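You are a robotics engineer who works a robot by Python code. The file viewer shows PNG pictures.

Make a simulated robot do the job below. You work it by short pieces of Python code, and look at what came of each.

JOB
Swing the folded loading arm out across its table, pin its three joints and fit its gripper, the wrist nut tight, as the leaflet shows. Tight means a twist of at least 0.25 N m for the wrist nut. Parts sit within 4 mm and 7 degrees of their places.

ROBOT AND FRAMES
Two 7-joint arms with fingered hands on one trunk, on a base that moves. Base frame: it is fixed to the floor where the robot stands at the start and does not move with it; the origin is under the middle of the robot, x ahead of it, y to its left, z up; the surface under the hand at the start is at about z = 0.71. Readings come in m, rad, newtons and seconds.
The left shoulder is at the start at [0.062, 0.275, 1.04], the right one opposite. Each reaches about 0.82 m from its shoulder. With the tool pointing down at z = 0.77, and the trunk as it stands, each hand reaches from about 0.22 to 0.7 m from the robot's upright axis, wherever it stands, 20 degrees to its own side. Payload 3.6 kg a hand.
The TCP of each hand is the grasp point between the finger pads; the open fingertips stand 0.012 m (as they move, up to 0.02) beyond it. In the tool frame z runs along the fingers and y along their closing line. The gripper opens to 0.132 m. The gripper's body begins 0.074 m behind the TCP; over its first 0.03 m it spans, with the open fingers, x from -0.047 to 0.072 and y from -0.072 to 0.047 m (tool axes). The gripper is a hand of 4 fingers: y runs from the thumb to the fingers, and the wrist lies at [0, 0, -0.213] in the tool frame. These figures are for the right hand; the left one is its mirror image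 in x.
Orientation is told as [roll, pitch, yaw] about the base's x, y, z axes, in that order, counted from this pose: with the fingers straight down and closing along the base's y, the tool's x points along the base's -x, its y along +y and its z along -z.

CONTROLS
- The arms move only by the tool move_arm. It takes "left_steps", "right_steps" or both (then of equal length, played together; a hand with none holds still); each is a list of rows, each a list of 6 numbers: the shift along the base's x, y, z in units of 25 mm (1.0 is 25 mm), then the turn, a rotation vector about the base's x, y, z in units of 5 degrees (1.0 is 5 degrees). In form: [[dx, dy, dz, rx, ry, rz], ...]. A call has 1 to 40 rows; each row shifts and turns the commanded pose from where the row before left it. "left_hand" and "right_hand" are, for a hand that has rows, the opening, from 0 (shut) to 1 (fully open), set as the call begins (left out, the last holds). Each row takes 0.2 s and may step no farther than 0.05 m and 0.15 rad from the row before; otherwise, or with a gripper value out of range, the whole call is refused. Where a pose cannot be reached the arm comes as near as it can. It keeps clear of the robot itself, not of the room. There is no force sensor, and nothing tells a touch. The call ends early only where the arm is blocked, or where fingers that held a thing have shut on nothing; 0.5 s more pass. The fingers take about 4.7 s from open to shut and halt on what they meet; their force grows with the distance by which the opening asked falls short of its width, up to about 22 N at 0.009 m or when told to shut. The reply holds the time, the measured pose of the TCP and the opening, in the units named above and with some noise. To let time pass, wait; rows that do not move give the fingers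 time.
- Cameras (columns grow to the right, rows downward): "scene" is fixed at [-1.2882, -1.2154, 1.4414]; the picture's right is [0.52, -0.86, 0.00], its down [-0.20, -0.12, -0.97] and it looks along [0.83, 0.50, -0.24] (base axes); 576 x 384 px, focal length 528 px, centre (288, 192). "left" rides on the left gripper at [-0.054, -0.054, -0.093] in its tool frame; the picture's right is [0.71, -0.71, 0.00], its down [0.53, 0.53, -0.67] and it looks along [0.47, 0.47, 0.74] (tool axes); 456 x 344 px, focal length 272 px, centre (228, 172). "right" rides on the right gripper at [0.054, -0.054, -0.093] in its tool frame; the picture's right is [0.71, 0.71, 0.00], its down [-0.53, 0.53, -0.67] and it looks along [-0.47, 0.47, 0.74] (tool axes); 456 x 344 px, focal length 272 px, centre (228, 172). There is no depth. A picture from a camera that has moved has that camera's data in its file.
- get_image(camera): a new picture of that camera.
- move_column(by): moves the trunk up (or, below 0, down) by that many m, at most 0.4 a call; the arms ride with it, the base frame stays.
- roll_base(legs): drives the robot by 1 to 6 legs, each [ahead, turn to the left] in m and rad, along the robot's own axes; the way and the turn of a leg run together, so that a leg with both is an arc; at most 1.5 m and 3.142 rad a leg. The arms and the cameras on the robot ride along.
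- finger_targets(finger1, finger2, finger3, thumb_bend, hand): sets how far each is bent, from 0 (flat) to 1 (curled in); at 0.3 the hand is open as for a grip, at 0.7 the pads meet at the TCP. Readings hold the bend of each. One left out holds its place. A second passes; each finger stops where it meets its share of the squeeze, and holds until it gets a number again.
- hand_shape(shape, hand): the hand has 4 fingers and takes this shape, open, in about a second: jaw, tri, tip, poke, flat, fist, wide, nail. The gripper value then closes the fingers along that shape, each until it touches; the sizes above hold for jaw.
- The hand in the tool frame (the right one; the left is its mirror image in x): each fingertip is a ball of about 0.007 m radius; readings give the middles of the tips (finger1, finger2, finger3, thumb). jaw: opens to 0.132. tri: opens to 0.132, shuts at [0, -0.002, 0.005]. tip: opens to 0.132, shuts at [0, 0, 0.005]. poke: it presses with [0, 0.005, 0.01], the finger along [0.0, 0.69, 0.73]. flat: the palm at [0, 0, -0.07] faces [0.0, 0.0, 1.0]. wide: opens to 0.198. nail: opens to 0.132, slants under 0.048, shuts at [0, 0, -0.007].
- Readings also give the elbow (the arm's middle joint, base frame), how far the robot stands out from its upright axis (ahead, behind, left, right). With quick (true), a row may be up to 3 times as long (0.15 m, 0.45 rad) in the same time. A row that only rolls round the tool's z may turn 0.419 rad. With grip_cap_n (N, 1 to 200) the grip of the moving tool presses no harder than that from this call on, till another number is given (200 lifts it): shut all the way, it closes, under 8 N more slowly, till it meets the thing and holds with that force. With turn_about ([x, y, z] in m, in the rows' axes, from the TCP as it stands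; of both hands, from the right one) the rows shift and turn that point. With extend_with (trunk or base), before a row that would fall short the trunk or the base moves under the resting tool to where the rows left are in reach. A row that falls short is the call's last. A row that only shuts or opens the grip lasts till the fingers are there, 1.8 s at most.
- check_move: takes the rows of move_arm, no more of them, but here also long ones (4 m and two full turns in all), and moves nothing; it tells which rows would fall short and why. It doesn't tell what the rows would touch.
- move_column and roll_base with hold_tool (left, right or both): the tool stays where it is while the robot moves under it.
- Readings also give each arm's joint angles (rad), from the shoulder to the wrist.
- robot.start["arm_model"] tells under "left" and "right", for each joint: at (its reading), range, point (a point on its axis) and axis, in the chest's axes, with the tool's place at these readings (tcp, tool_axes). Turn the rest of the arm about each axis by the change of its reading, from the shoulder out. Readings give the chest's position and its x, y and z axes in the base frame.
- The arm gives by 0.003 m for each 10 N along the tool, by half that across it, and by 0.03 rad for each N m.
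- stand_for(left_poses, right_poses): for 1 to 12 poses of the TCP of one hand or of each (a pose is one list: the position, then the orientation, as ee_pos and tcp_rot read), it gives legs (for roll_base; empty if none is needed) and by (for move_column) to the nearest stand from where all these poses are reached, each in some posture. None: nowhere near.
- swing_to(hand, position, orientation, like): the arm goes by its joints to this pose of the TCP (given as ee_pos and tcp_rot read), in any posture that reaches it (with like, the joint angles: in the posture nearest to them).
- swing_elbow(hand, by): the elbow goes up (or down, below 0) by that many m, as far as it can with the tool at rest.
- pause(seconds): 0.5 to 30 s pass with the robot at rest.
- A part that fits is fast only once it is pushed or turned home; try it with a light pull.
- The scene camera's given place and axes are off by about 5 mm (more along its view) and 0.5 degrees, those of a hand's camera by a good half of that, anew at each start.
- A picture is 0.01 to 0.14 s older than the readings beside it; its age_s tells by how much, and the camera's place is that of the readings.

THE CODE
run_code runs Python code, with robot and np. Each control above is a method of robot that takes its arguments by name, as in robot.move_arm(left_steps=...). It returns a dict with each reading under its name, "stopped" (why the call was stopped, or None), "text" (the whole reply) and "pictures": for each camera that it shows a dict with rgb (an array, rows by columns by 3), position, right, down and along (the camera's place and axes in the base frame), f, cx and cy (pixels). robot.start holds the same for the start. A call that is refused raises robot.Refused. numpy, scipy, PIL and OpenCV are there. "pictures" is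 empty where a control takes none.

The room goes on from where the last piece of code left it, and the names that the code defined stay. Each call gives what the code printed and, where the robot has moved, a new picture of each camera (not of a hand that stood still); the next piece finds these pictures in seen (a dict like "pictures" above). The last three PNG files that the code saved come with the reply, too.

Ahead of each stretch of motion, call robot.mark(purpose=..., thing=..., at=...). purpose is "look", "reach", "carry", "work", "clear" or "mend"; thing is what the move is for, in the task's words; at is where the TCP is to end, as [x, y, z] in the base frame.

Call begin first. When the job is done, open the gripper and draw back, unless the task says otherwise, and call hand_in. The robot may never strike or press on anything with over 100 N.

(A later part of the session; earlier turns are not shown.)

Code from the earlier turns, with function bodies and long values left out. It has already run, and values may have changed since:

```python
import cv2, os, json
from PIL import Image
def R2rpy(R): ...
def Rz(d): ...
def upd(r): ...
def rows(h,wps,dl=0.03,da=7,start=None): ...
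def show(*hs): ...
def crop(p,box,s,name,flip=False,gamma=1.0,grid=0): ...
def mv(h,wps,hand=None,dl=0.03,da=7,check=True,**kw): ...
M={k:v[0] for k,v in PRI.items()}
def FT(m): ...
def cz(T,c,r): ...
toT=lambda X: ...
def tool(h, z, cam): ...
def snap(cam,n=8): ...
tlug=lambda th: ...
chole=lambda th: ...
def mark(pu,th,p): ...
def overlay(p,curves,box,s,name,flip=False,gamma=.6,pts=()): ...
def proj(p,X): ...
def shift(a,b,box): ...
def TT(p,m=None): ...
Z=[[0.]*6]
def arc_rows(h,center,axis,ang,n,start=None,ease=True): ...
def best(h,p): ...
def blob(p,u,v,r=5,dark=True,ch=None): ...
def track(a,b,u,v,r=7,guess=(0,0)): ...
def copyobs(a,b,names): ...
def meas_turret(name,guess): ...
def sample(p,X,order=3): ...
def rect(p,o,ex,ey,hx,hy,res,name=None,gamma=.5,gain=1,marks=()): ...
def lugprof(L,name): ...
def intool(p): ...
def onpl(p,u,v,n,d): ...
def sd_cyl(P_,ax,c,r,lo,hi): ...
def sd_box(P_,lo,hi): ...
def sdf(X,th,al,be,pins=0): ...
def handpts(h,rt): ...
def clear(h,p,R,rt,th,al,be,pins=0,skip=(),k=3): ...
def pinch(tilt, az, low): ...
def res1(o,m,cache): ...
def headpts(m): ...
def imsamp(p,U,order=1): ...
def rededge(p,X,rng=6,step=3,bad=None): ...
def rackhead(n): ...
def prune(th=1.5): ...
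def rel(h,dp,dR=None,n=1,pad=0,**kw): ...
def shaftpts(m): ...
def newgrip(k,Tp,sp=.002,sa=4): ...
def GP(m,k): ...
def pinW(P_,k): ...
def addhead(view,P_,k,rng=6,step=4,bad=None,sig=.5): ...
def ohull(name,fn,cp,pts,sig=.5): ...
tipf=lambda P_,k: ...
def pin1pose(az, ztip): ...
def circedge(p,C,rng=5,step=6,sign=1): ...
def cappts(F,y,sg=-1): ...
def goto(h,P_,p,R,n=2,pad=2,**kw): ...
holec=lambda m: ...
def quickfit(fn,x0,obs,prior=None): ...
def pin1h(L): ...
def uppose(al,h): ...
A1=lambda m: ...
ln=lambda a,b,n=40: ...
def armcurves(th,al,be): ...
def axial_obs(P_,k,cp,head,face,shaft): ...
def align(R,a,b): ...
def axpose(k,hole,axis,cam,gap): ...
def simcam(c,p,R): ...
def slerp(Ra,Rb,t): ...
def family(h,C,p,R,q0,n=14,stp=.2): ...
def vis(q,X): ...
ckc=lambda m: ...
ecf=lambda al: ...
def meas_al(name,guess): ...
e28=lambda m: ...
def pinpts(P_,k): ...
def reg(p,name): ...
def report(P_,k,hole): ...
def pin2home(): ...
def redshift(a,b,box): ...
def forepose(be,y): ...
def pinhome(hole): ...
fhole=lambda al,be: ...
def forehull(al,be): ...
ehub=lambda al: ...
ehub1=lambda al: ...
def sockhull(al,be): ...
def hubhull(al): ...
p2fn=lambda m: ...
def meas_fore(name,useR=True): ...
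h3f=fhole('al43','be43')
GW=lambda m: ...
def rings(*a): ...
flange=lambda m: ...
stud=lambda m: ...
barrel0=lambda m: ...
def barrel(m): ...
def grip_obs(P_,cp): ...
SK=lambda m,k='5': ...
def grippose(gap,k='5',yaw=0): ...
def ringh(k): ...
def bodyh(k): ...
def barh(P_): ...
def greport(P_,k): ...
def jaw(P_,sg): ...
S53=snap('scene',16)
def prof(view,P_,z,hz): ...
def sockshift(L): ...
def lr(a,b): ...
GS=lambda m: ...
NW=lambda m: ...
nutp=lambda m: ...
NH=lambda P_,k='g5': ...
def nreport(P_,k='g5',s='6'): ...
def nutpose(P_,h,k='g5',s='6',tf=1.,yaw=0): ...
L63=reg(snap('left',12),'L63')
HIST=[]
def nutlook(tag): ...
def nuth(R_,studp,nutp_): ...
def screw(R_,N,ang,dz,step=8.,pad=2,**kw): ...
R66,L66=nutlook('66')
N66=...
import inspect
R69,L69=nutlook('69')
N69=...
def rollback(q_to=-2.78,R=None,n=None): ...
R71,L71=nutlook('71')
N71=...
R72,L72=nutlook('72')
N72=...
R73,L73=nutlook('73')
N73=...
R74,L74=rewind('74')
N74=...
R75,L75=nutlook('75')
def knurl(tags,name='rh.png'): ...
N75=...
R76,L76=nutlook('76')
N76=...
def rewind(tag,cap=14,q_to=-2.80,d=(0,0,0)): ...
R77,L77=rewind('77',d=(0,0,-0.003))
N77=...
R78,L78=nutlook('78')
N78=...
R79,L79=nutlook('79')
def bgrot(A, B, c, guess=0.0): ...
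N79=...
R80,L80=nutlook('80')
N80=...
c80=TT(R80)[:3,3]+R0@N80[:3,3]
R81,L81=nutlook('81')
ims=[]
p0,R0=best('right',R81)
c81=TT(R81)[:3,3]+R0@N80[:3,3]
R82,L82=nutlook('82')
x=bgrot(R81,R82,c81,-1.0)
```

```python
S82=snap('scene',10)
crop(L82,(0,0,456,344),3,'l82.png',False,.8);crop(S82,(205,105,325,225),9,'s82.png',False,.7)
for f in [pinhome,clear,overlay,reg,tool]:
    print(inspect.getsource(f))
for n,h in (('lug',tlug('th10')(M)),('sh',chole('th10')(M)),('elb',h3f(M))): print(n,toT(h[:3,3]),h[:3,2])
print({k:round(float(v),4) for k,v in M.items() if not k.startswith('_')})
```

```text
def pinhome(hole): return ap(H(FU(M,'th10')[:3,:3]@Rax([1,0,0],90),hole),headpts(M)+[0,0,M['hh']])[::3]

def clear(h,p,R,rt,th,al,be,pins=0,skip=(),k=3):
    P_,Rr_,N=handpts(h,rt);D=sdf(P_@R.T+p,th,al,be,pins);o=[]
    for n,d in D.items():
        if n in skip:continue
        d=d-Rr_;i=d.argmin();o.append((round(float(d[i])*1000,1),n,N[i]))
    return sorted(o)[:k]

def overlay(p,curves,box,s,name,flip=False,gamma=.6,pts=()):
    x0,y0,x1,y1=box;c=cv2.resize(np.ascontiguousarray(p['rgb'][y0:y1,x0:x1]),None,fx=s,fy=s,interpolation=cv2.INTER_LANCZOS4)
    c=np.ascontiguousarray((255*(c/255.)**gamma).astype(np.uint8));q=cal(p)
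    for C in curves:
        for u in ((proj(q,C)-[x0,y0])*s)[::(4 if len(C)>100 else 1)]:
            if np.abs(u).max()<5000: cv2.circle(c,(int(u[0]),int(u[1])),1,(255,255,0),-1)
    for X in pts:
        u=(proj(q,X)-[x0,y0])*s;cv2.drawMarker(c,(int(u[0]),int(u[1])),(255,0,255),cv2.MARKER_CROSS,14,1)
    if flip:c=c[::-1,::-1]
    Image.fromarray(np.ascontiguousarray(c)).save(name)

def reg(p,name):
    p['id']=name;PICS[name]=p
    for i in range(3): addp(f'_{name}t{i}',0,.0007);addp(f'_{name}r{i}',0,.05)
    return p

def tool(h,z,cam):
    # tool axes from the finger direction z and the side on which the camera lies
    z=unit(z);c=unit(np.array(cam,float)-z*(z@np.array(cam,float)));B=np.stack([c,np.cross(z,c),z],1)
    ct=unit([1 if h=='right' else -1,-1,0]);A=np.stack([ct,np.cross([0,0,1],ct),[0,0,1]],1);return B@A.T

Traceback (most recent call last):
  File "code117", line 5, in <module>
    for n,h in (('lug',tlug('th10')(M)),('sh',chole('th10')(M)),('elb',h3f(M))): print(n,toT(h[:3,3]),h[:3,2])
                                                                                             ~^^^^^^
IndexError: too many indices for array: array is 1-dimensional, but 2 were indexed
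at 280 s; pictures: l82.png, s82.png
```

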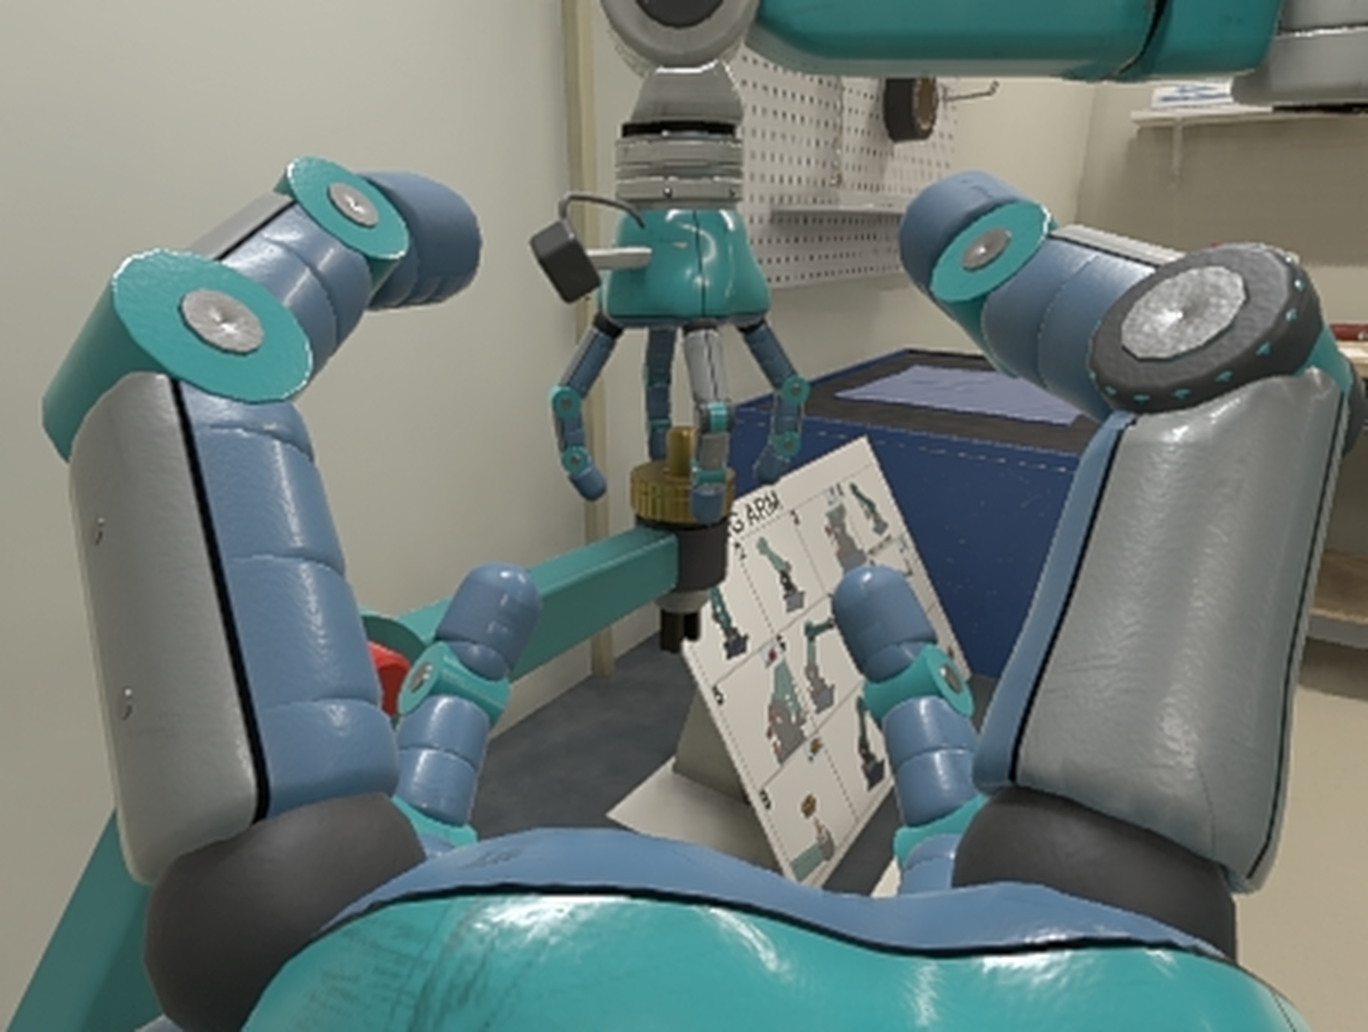

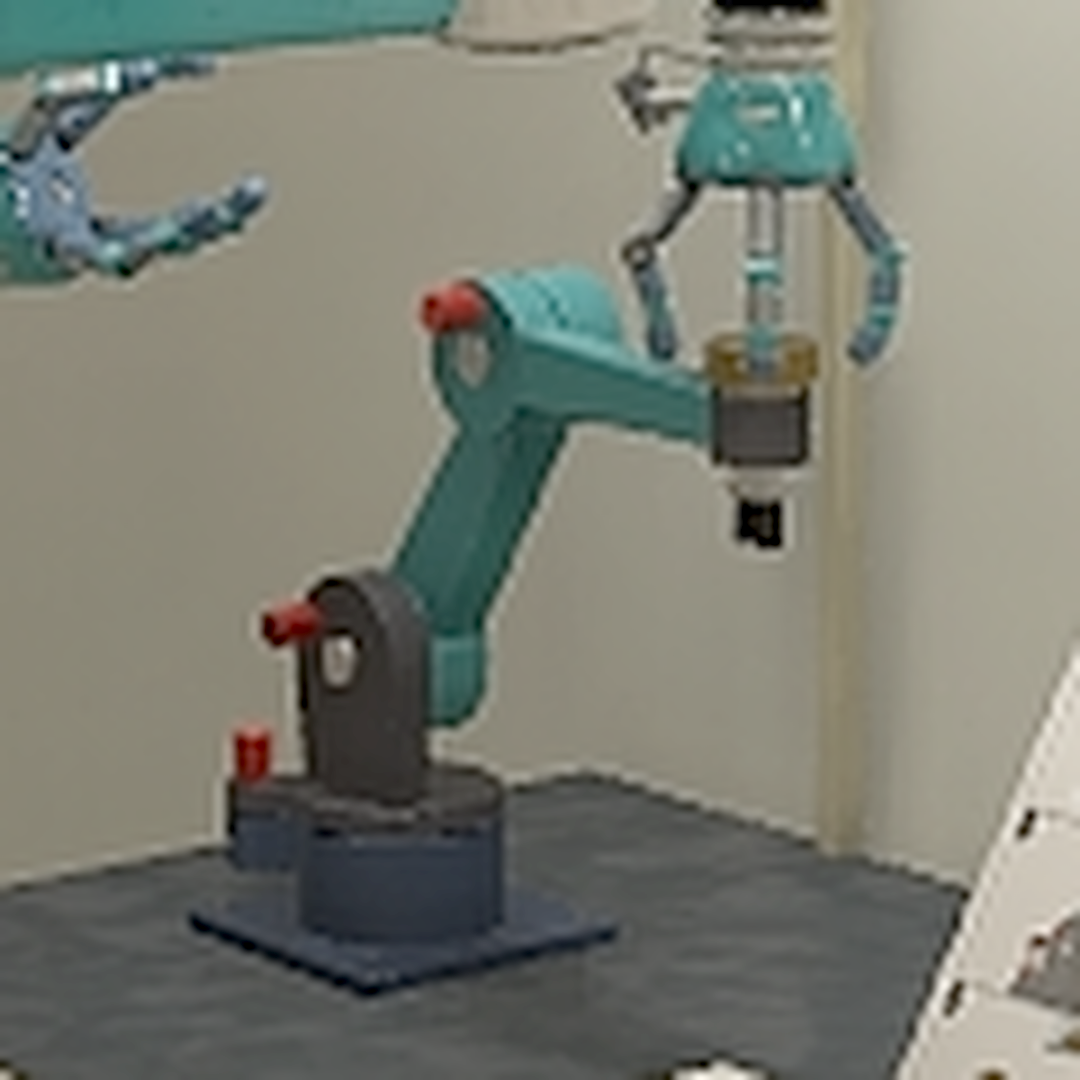

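```python
T=FT(M);p0,R0=best('right',R82)
holes={'1':tlug('th10')(M),'2':chole('th10')(M),'3':h3f(M)}
for k,h in holes.items(): print(k,toT(h if h.ndim==1 else h[:3,3]))
hp={k:(h if h.ndim==1 else h[:3,3]) for k,h in holes.items()};hp['nut']=c81;hp['jaw']=c81-[0,0,.1]
q=intool(R82);im=np.ascontiguousarray(R82['rgb'].astype(np.uint8));im=cv2.resize(im,None,fx=2,fy=2)
pe=T[:3,:3]@np.array([0.27,-0.20,0])+T[:3,3];pe[2]=1.17
for a,col in ((90,(255,0,0)),(110,(255,255,0)),(135,(255,0,255))):
    Re=Rz(a)@R0
    for k,X in hp.items():
        u=proj(q,Re.T@(X-pe))*2;cv2.circle(im,(int(u[0]),int(u[1])),4,col,-1);cv2.putText(im,k,(int(u[0])+5,int(u[1])),0,.6,col,2)
Image.fromarray(im).save('pl.png');print(pe,toT(pe),np.degrees(R2rpy(Rz(135)@R0)))
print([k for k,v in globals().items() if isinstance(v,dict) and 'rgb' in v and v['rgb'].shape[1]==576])
```

```text
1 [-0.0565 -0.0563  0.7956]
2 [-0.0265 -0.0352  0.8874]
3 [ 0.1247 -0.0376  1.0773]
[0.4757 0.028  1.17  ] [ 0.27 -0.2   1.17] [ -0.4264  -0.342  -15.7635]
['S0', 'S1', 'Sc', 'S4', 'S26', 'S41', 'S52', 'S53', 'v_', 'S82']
at 280 s; pictures: pl.png
```

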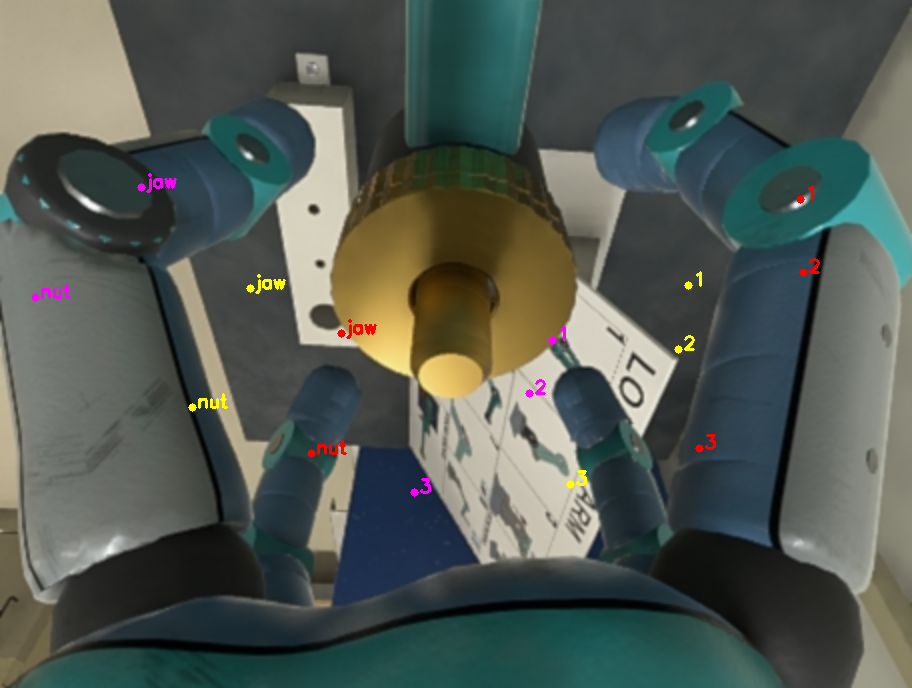

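```python
pe=T[:3,:3]@np.array([0.33,-0.19,0])+T[:3,3];pe[2]=1.17
n=17;w=[]
P1=p0+[0,0,.085];
for i in range(1,n+1):
    t=i/n
    up=min(1,t/0.45);up=up*(2-up) if up<1 else 1
    s=max(0,(t-0.25)/0.75);s=s*s*(3-2*s)
    p=p0+np.array([0,0,(pe[2]-p0[2])*up])+np.r_[(pe-p0)[:2]*s,0]
    w.append((p,Rz(142*t)@R0,1))
print([tuple(np.round([np.linalg.norm((x[0]-p0)[:2]),x[0][2]],3)) for x in w[:9]])
mark('clear','wrist nut',pe)
r=mv('right',w)
R83=snap('right',10);L83=snap('left',10);S83=snap('scene',10)
crop(R83,(0,0,456,344),3,'r83.png',True,.7);crop(L83,(190,130,266,225),10,'l83.png',False,.65)
print(shift(L63,L83,(178,172,242,198))-shift(L63,L83,(262,150,296,186)))
```

```text
[(np.float64(0.0), np.float64(1.106)), (np.float64(0.0), np.float64(1.124)), (np.float64(0.0), np.float64(1.139)), (np.float64(0.0), np.float64(1.151)), (np.float64(0.002), np.float64(1.16)), (np.float64(0.008), np.float64(1.166)), (np.float64(0.02), np.float64(1.169)), (np.float64(0.034), np.float64(1.17)), (np.float64(0.051), np.float64(1.17))]
t 284.5 stopped None
right [0.4673, -0.0313, 1.1704] [-0.5 -0.5 -8.8] w 0.0785 bend [0.46, 0.46, 0.46, 0.46] q [1.377, 1.393, -0.984, 2.091, 1.85, -1.712, -0.73] elb [0.2275, -0.1932, 1.3356]
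[1.2276 1.2831]
at 285 s; pictures: scene, right, r83.png, l83.png
```

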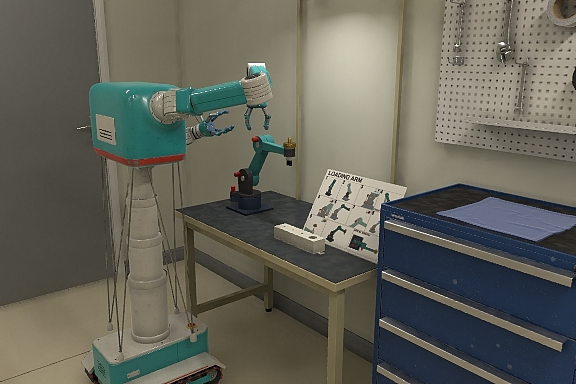

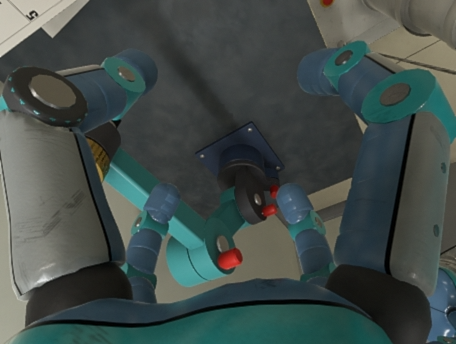

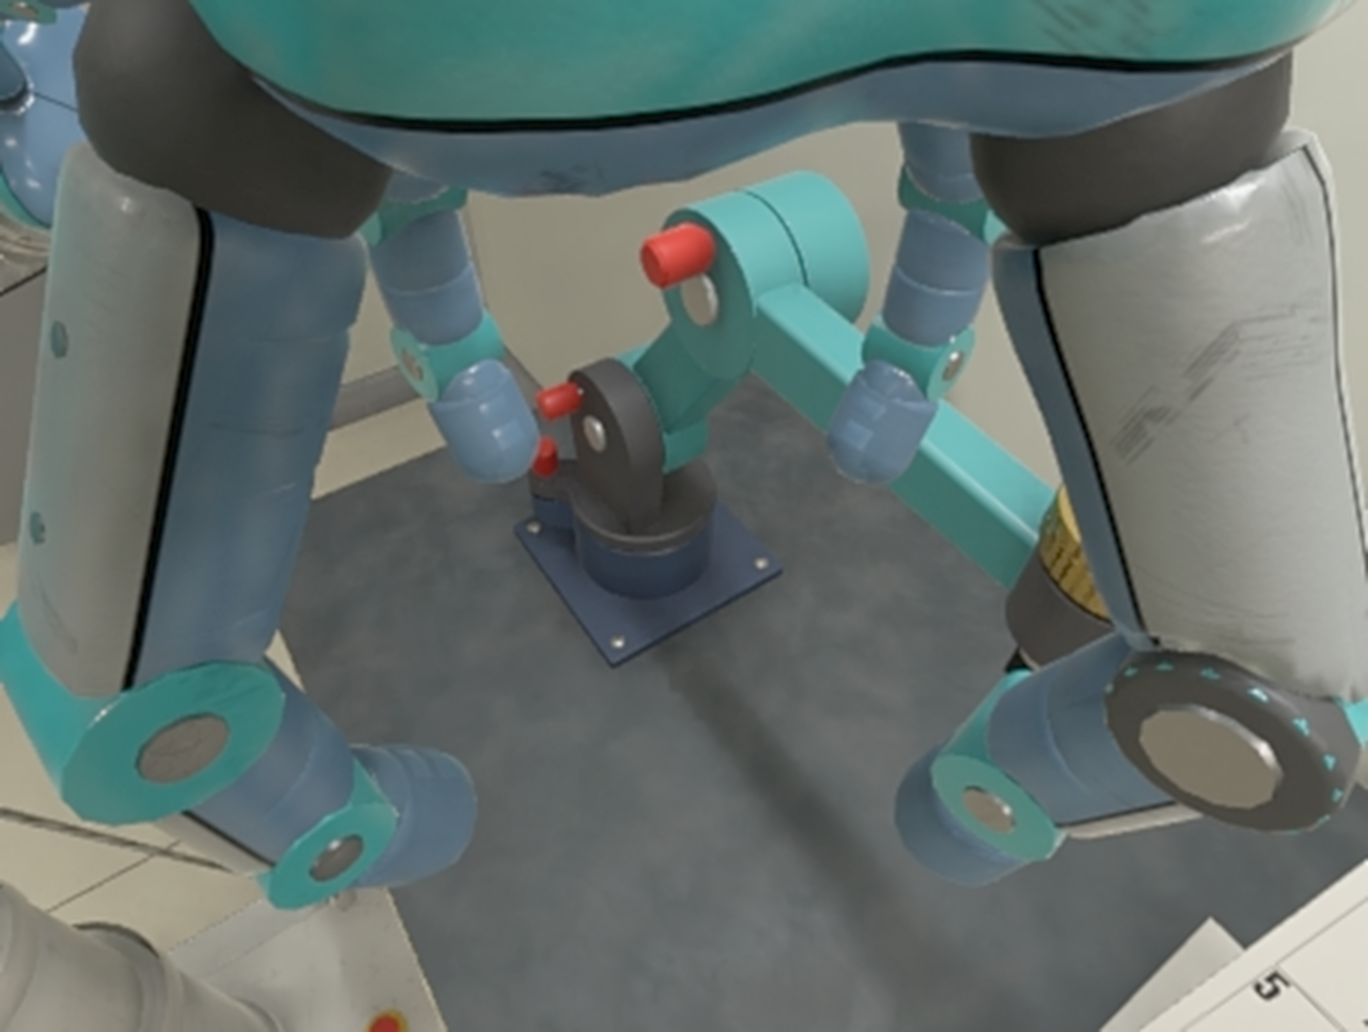

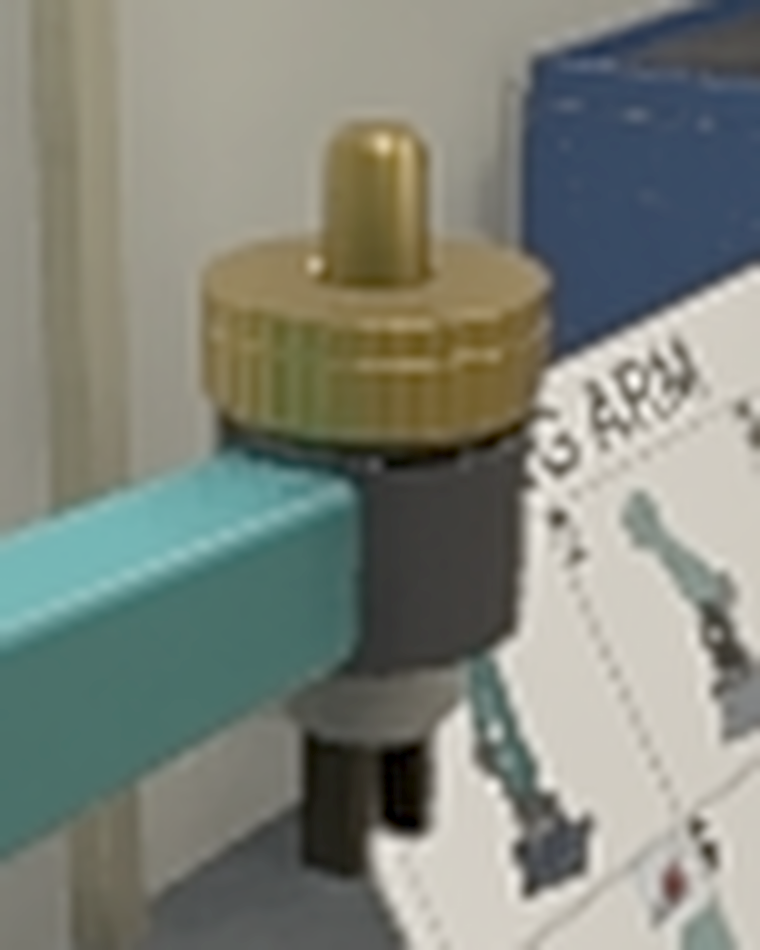

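```python
print({k:round(float(v),4) for k,v in M.items() if not k.startswith('_')})
C=[pinhome(hp['2']),pinhome(hp['3'])]
overlay(R83,C,(195,165,295,280),9,'o83.png',True,.7,pts=[hp['2'],hp['3']])
crop(R83,(195,165,295,280),9,'c83.png',True,.7)
ims=[cv2.resize(S['rgb'][125:215,222:305],None,fx=8,fy=8,interpolation=cv2.INTER_LANCZOS4) for S in(S53,S83)]
Image.fromarray((255*(np.hstack(ims)/255.)**.7).astype(np.uint8)).save('ss.png')
for n_,b in (('pin1',(228,182,239,194)),('pin2',(231,169,243,179)),('pin3',(249,134,261,144)),('plate',(224,196,276,216))): print(n_,shift(S53,S83,b))
```

```text
{'cx': 0.754, 'cy': 0.2162, 'psi': -109.3972, 'zp': 0.7199, 'hs': 0.0709, 'hp': 0.0841, 'rc': 0.0572, 'zc': 0.7794, 'zt': 0.7956, 'lx': -0.0564, 'ly': -0.0564, 'zs': 0.8693, 'y0': -0.0374, 'y1': -0.0081, 'y2': 0.0277, 'rs': 0.0462, 're': 0.0396, 'L1': 0.2199, 'L2': 0.2095, 'yc': -0.0352, 'cap': 0.0041, 'hsr': 0.032, 'hsa': 89.3742, 'her': 0.027, 'hea': 34.4806, 'rk': 0.0207, 'hk': 0.0283, 'yk': -0.0236, 'th0': -89.9224, 'al0': 109.8538, 'be0': -45.1927, 'Lt0': 0.0003, 'Lr0': 0.088, 'Lt1': 0.001, 'Lr1': 0.2691, 'Lt2': -0.0027, 'Lr2': -0.2272, 'Rt0': 0.0002, 'Rr0': -0.0065, 'Rt1': 0.0039, 'Rr1': 0.0612, 'Rt2': 0.0009, 'Rr2': 0.0375, 'St0': 0.002, 'Sr0': -0.828, 'St1': -0.0013, 'Sr1': 0.3144, 'St2': 0.0003, 'Sr2': -0.2501, 'o0x': -0.0001, 'o0y': 0.0008, 'o0a': -0.0128, 'alf': 56.2996, 'rcap': 0.0133, 'rb': 0.0247, 'hb': 0.0172, 'hb2': -0.0162, 'rlug': 0.014, 'hsc': 0.0024, 'ztab': 0.7101, 'rki': 0.0165, 'Lf': 0.0, 'Lk': 0.0, 'Rf': 0.0, 'Rk': 0.0, 'th7': -5.9751, 'th8': -0.7053, 'th9': 0.0204, 'th10': -0.0926, 'rh': 0.0108, 'hh': 0.0284, 'ch': 0.0019, 'ch2': 0.0058, 'cr2': 0.004, 'rsh': 0.0042, 'lsh': 0.0461, 'tch': 0.0028, 'tcr': 0.002, 'zrk': 0.759, 'capc': 0.0011, 'rhole': 0.0045, 'rface':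 0.009, 'al27': 62.9347, 'be27': -92.2999, 'rck': 0.0464, 'al28': 56.0218, 'be28': -98.3068, 'al29': 55.426, 'al39': 55.4782, 'be39': -99.7977, 'w0': 0.0208, 'w1': 0.0145, 'yf': -0.0364, 'fha': 90.5895, 'al41': 55.0799, 'be41': -1.6748, 'p2out': 0.0, 'al42': 55.3621, 'be42': -0.5347, 'al43': 55.3965, 'be43': -0.3091, 'rfl': 0.0204, 'hst': 0.0286, 'tfl': 0.0051, 'rst': 0.0078, 'rba': 0.0161, 'rstt': 0.006, 'cst': 0.002, 'lba': 0.0617, 'ljaw': 0.022, 'cba': 0.0025, 'th5': -0.0031, 'al5': 55.0229, 'be5': -0.2442, 'jo': 0.0095, 'ji': 0.005, 'jw': 0.0055, 'jyaw': 0.0, 'th6': -0.0957, 'al6': 54.9788, 'be6': -0.4848, 'rn': 0.027, 'rnt': 0.0268, 'tn': 0.0173, 'rni': 0.0099}
pin1 [-0.1826  0.0576]
pin2 [0.0157 0.0808]
pin3 [-0.2305  0.2871]
plate [-0.0098 -0.1041]
at 285 s; pictures: o83.png, c83.png, ss.png
```

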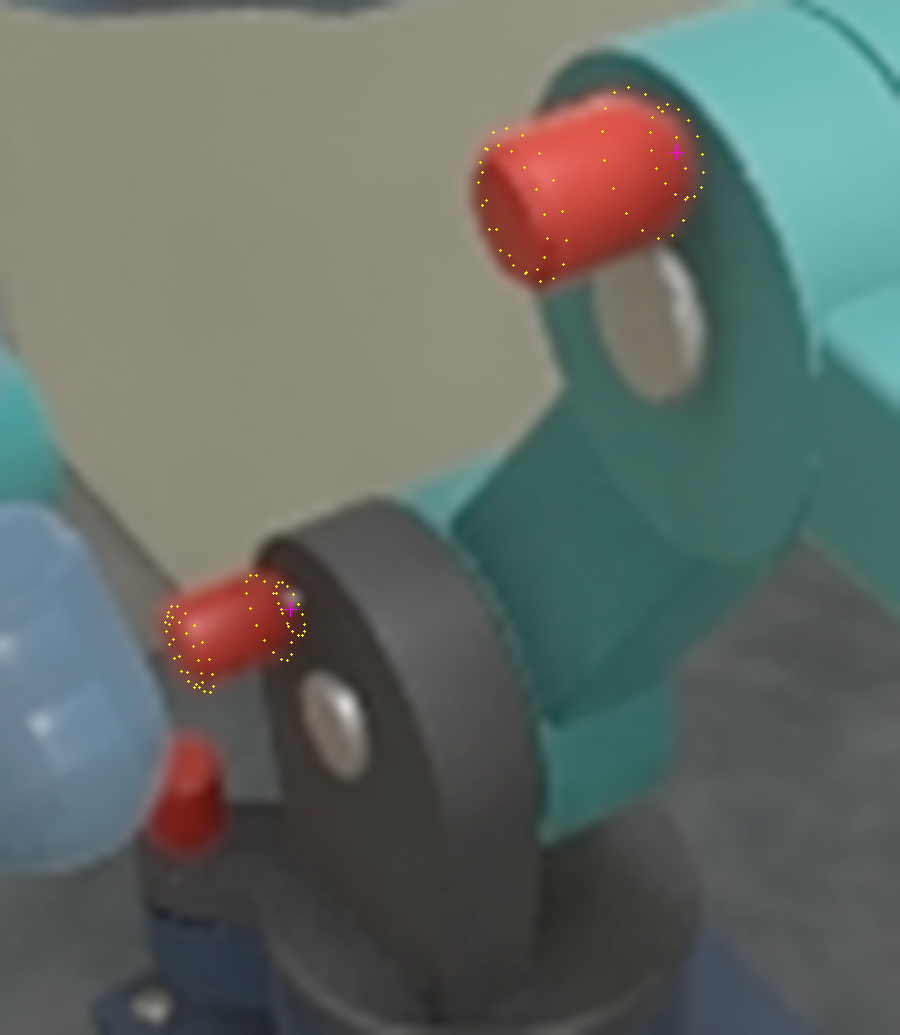

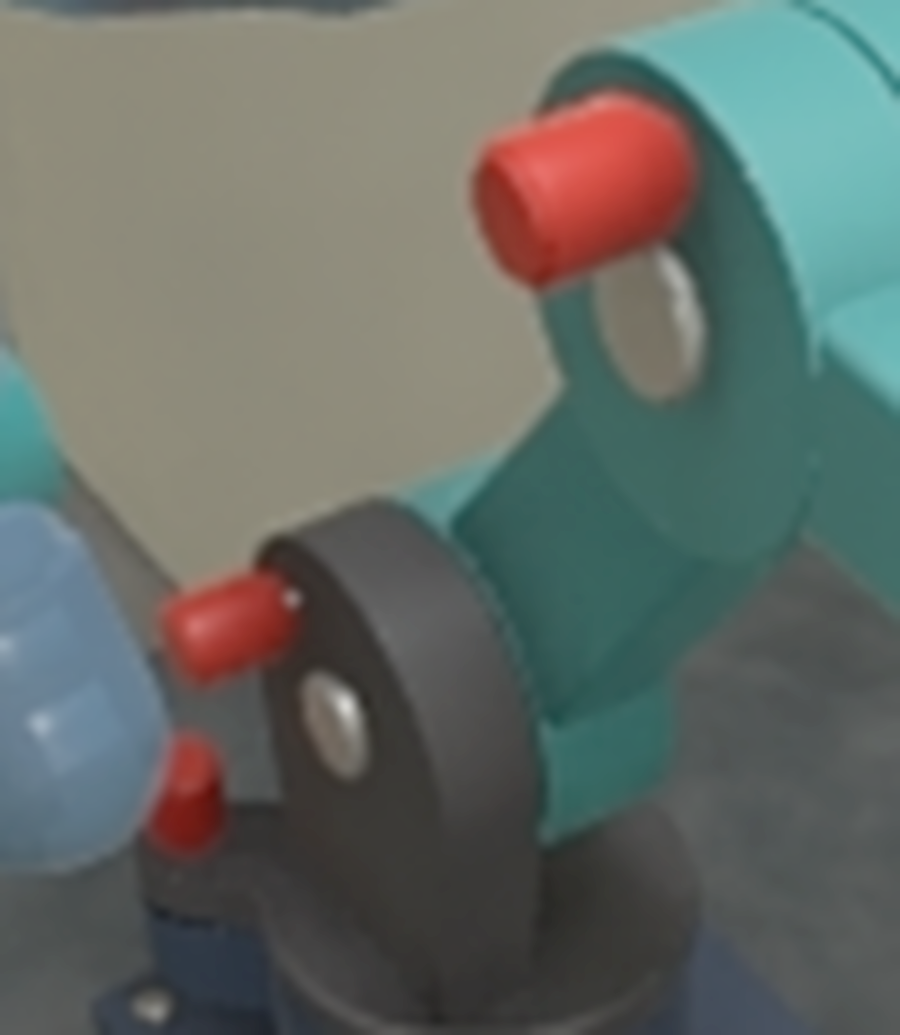

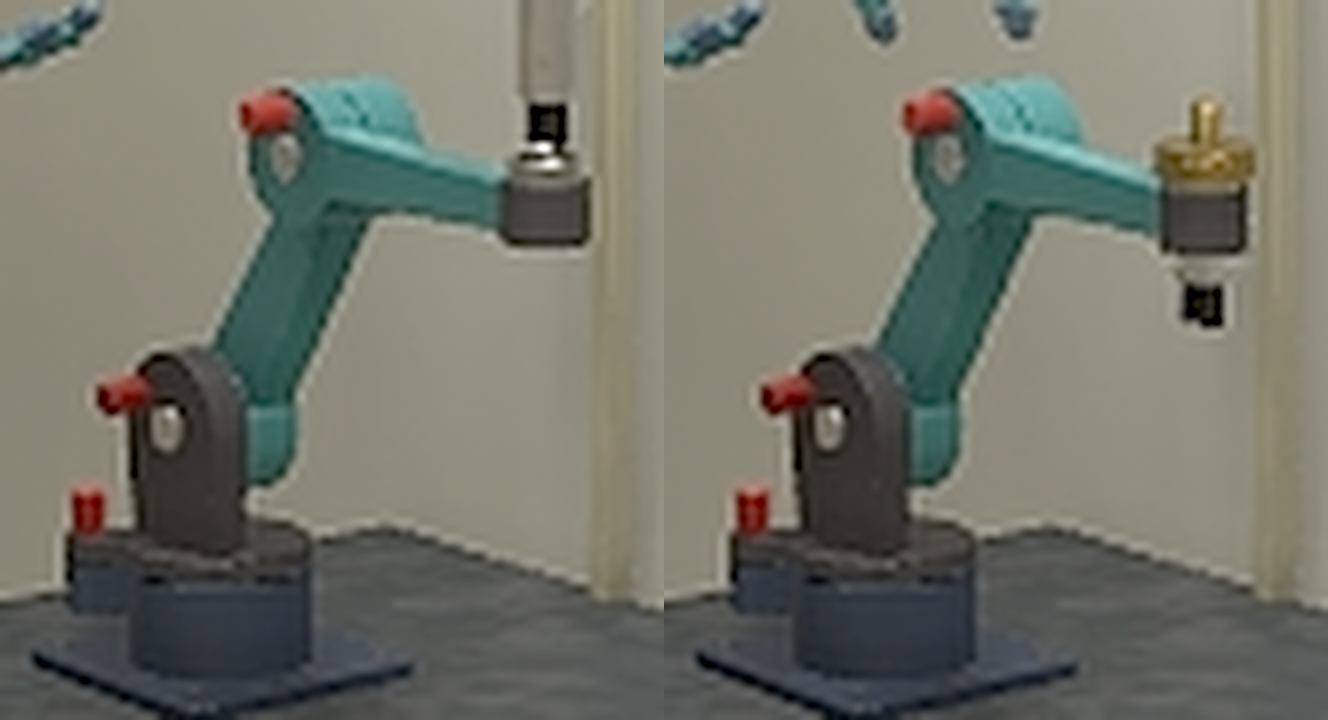

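```python
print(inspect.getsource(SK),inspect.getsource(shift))
def sk(th,al,be):
    m=dict(M);m.update(th6=th,al6=al,be6=be);return SK(m,'6')
for a in ((0,55,0),(M['th6'],M['al6'],M['be6']),(M['th5'],M['al5'],M['be5'])): print(a,toT(sk(*a)[:3,3]))
N82=nuth(R82,[(333,135),(353,174),(413,192),(474,174),(494,135),(413,80)],[(100,352),(714,352),(407,602),(148,495),(666,217),(149,219)])
for tag,R_,N in (('66',R66,N66),('69',R69,N69),('71',R71,N71),('72',R72,N72),('73',R73,N73),('74',R74,N74),('75',R75,N75),('76',R76,N76),('77',R77,N77),('78',R78,N78),('79',R79,N79),('80',R80,N80),('82',R82,N82)):
    Tt=TT(R_);print(tag,toT(Tt[:3,3]+Tt[:3,:3]@N[:3,3]))
def outline(S_):
    return [cz(S_,[0,0,-.0065+M['tn']],M['rn']),cz(S_,[0,0,-.0065],M['rn']),cz(S_,[0,0,M['hst']+M['tfl']],M['rstt'])]
overlay(L83,outline(sk(0,55,0)),(195,130,260,200),12,'ol.png',False,.7)
overlay(L63,outline(sk(0,55,0)),(195,130,260,200),12,'ol63.png',False,.7)
overlay(R83,outline(sk(0,55,0)),(70,110,140,200),10,'or.png',True,.7)
```

```text
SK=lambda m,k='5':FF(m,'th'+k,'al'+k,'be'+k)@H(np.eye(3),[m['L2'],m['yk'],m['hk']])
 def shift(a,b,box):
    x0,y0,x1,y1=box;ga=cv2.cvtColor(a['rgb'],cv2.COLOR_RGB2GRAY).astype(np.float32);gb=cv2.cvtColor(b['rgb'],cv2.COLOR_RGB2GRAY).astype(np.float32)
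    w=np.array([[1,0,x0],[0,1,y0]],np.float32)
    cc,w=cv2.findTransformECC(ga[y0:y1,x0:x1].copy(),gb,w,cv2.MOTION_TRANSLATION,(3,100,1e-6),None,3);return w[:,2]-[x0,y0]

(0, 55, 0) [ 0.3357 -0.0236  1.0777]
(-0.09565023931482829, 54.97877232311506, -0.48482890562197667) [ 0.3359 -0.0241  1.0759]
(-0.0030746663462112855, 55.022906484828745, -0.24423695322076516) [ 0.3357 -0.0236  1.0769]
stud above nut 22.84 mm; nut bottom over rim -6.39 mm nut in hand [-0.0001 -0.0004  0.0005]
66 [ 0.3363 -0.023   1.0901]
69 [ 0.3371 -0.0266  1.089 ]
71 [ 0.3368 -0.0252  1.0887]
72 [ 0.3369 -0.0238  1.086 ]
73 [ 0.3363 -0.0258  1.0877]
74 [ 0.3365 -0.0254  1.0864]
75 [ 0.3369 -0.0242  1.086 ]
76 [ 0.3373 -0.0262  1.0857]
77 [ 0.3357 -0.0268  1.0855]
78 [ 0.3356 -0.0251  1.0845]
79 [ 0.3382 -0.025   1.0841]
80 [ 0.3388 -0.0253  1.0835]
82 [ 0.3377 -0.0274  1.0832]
at 285 s; pictures: ol.png, ol63.png, or.png
```

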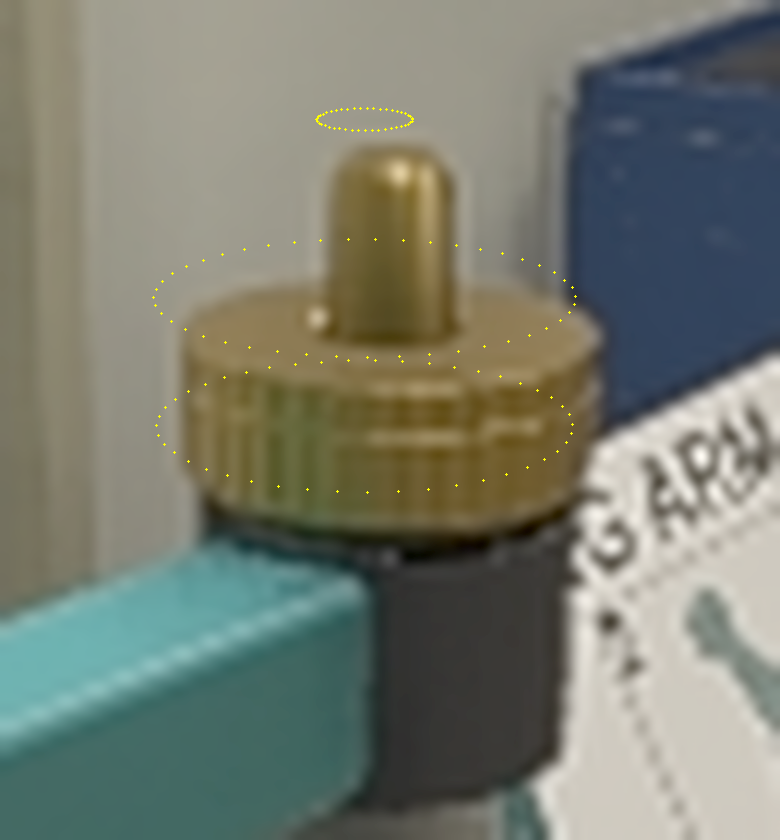

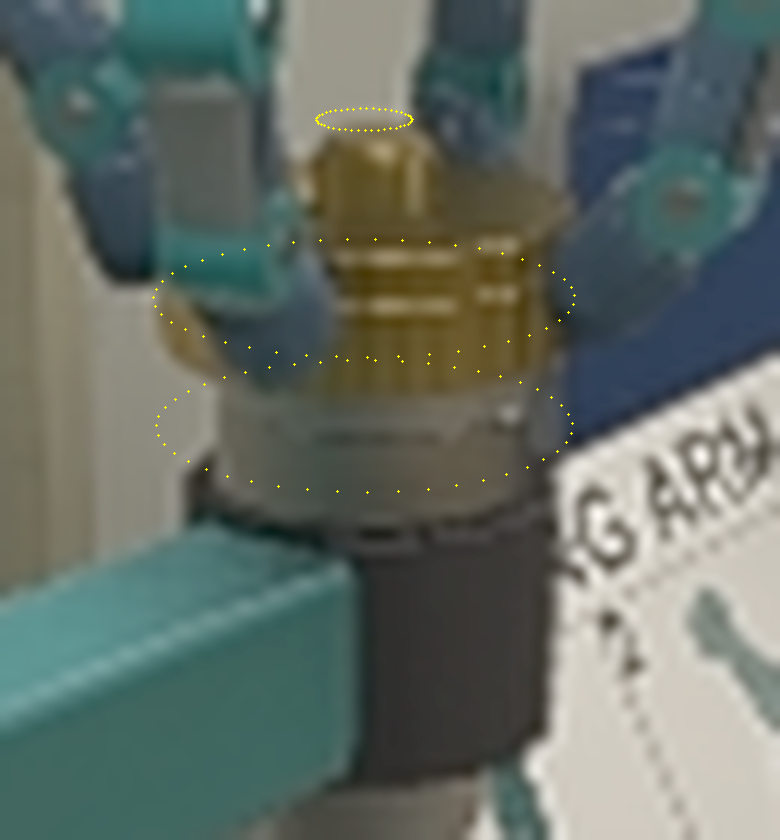

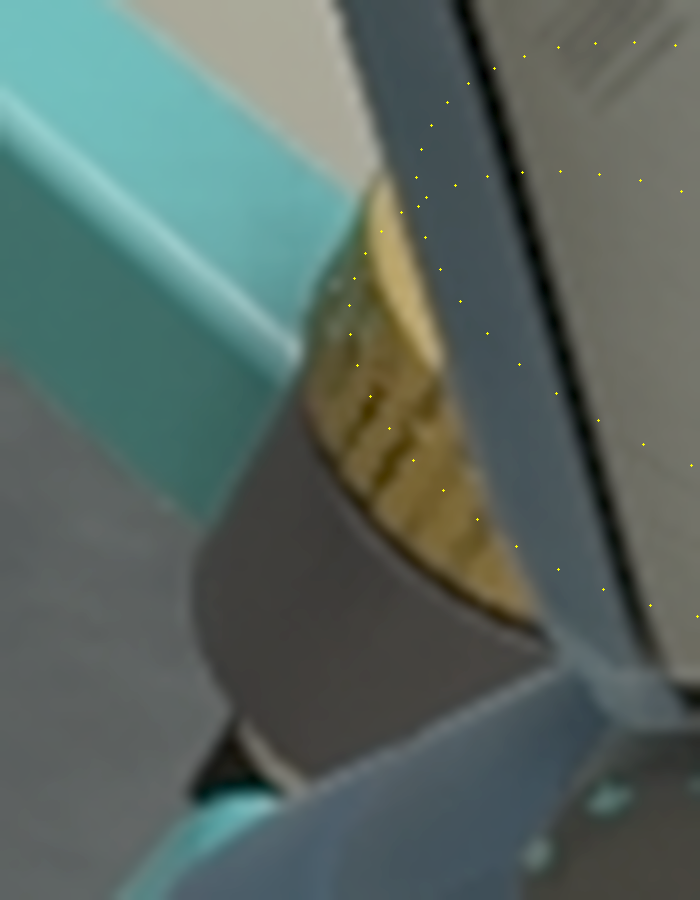

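```python
La=snap('left',16);Ra=snap('right',16)
upd(robot.pause(seconds=5))
Lb=snap('left',16);Rb=snap('right',16)
print('socket (left cam, 1.5 mm/px)',shift(La,Lb,(208,140,248,200))-shift(La,Lb,(262,150,296,186)),shift(La,Lb,(178,172,242,198))-shift(La,Lb,(262,150,296,186)))
print('forearm (right cam, 0.8 mm/px)',shift(Ra,Rb,(108,140,140,200))-shift(Ra,Rb,(192,118,262,165)),'pin 3',shift(Ra,Rb,(212,244,248,274))-shift(Ra,Rb,(192,118,262,165)))
for tag,R_,L_ in HIST: print(tag,(shift(L63,L_,(218,192,238,204))-shift(L63,L_,(262,150,296,186))).round(2),(shift(L63,L_,(178,172,242,198))-shift(L63,L_,(262,150,296,186))).round(2))
print('now',(shift(L63,Lb,(218,192,238,204))-shift(L63,Lb,(262,150,296,186))).round(2))
```

```text
socket (left cam, 1.5 mm/px) [-0.0192 -0.0383] [-0.2101 -0.0373]
forearm (right cam, 0.8 mm/px) [-0.0523  0.0201] pin 3 [-0.1046 -0.1176]
64 [-0.15 -0.21] [-0.27 -0.11]
65 [-0.09 -0.06] [-0.24  0.03]
66 [0.04 0.13] [-0.03  0.17]
67 [0.24 0.82] [0.32 0.6 ]
68 [0.24 0.81] [0.32 0.6 ]
69 [0.27 0.84] [0.34 0.7 ]
70 [0.26 0.83] [0.24 0.81]
71 [0.23 0.91] [0.28 0.84]
72 [0.43 1.36] [0.39 1.23]
73 [0.16 0.81] [0.18 0.51]
74a [0.18 0.58] [0.19 0.46]
74 [0.13 0.71] [0.08 0.65]
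75 [0.35 1.33] [0.35 1.08]
76 [0.27 1.16] [0.36 0.83]
77a [0.33 1.05] [0.4  0.79]
77 [0.27 1.22] [0.34 1.1 ]
78 [0.27 1.27] [0.32 1.09]
79 [0.46 1.4 ] [0.54 1.07]
80 [0.61 1.54] [0.72 1.28]
81 [0.7 1.6] [0.72 1.35]
82 [0.68 1.67] [0.73 1.54]
now [0.62 1.69]
at 290 s; pictures: scene
```

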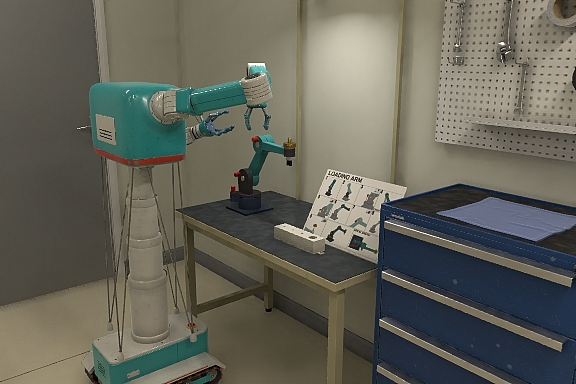

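```python
def fromT(x):
    p=T[:3,:3]@np.array([x[0],x[1],0])+T[:3,3];p[2]=x[2];return p
p0,R0=best('right',Rb);pg=fromT((0.3363,-0.0260,1.0812))
n=10;w=[]
for i in range(1,n+1):
    t=i/n;s=min(1,t/0.65);s=s*s*(3-2*s);d=max(0,(t-0.35)/0.65);d=d*d*(3-2*d)
    w.append((p0+np.r_[(pg-p0)[:2]*s,(pg-p0)[2]*d],R0,1))
print([[round(float(np.linalg.norm((x[0]-pg)[:2])),3),round(float(x[0][2]),3)] for x in w])
rs=rows('right',w,start=(p0,R0));c_=robot.check_move(right_steps=rs)['text'];print(c_);assert c_.startswith('every row')
mark('mend','loading arm',pg)
upd(robot.move_arm(right_steps=rs));show('right')
R84,L84=nutlook('84')
```

```text
[[0.153, 1.169], [0.126, 1.169], [0.091, 1.169], [0.054, 1.168], [0.022, 1.157], [0.003, 1.14], [0.0, 1.12], [0.0, 1.101], [0.0, 1.087], [0.0, 1.081]]
every row is in reach
right fingertips at the last pose, as now bent (base frame): [[0.571, -0.086, 1.076], [0.624, -0.048, 1.076], [0.662, -0.1, 1.077], [0.61, -0.139, 1.077]]
t 291.8 stopped None
right [0.6168, -0.0941, 1.0818] [-0.3 -0.5 -8.8] w 0.0785 bend [0.46, 0.46, 0.46, 0.46] q [1.358, 1.011, -1.166, 1.396, 1.588, -1.607, -1.108] elb [0.3311, -0.1538, 1.2842]
84 tcp [ 0.3388 -0.0269  1.0813] yaw -8.7 socket px [0.3827 1.3425] far [0.3518 0.3241] nut in hand [-1.2291 -6.2451] [[0.0451, 0.0005, 0.0052], [-0.0002, 0.0461, 0.0053], [-0.0461, 0.0, 0.005], [0.0, -0.0461, 0.005]]
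at 292 s; pictures: scene, right, n84.png
```

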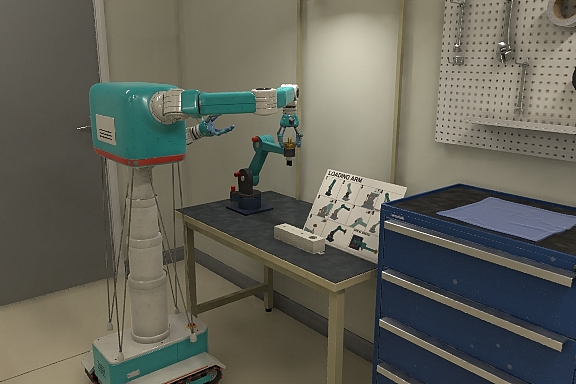

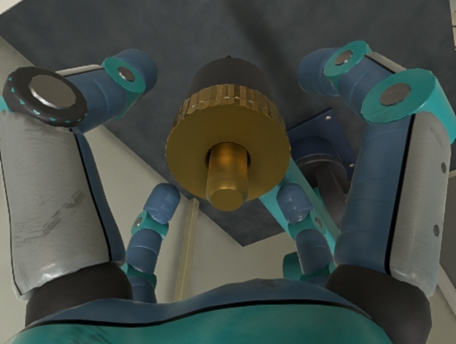

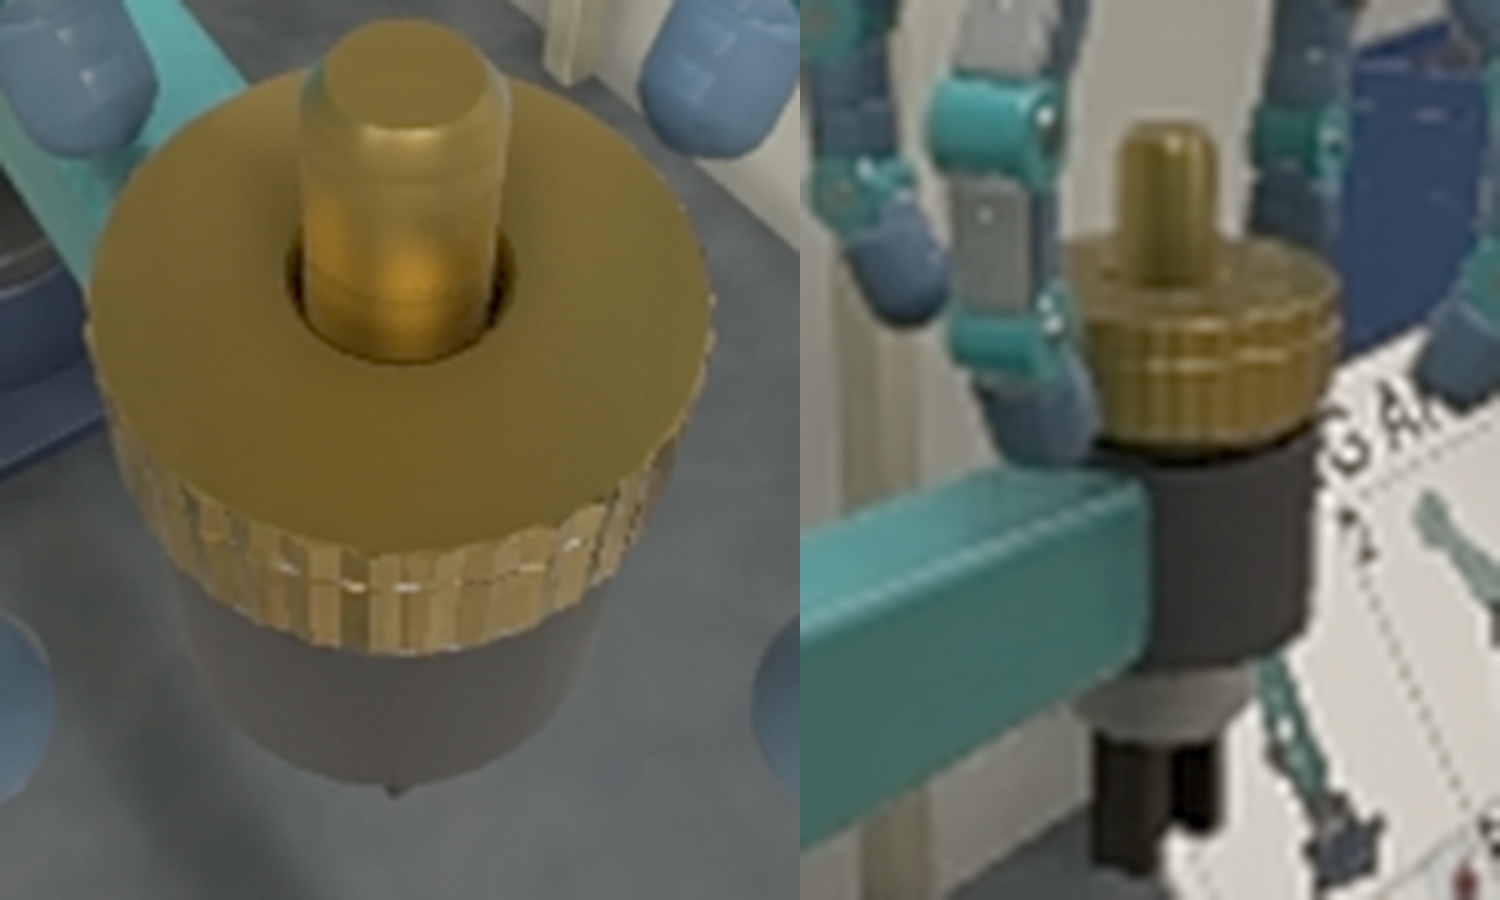

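```python
N84=nuth(R84,[(323,73),(343,110),(404,127),(465,110),(486,73),(404,20)],[(89,304),(713,303),(401,552),(138,446),(664,168),(139,170)])
p0,R0=best('right',R84);c=p0+R0@N84[:3,3];print('nut top',toT(c))
d=R0@np.r_[N84[:2,3]-[0.0003,0.0006],0];print('centre by',d*1e3)
assert np.linalg.norm(d)<0.005
mark('mend','loading arm',p0+d)
upd(robot.move_arm(right_steps=[[float(x) for x in np.r_[d/.025,0,0,0]]]+Z*8,right_hand=0.0,grip_cap_n=200));show('right')
R85,L85=nutlook('85')
def spx(L_): return (shift(L63,L_,(218,192,238,204))-shift(L63,L_,(270,175,300,190))).round(2)
print(spx(L84),spx(L85))
```

```text
stud above nut 23.00 mm; nut bottom over rim -6.56 mm nut in hand [-0.001   0.0013 -0.004 ]
nut top [ 0.3372 -0.0262  1.0852]
centre by [1.4209 0.5254 0.0069]
t 294.4 stopped None
right [0.62, -0.0924, 1.0802] [-0.3 -0.4 -9.1] w 0.0491 bend [0.56, 0.56, 0.57, 0.55] q [1.358, 1.005, -1.166, 1.389, 1.588, -1.609, -1.105] elb [0.3332, -0.1528, 1.2827]
85 tcp [ 0.336  -0.0249  1.0805] yaw -9.0 socket px [0.824  1.7816] far [0.024  0.0003] nut in hand [-0.8836 -2.9534] [[0.0304, 0.0003, 0.0054], [-0.0003, 0.0311, 0.004], [-0.0293, -0.0007, 0.005], [0.0005, -0.0294, 0.0041]]
[0.64 1.79] [0.65 1.89]
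at 294 s; pictures: scene, right, n85.png
```

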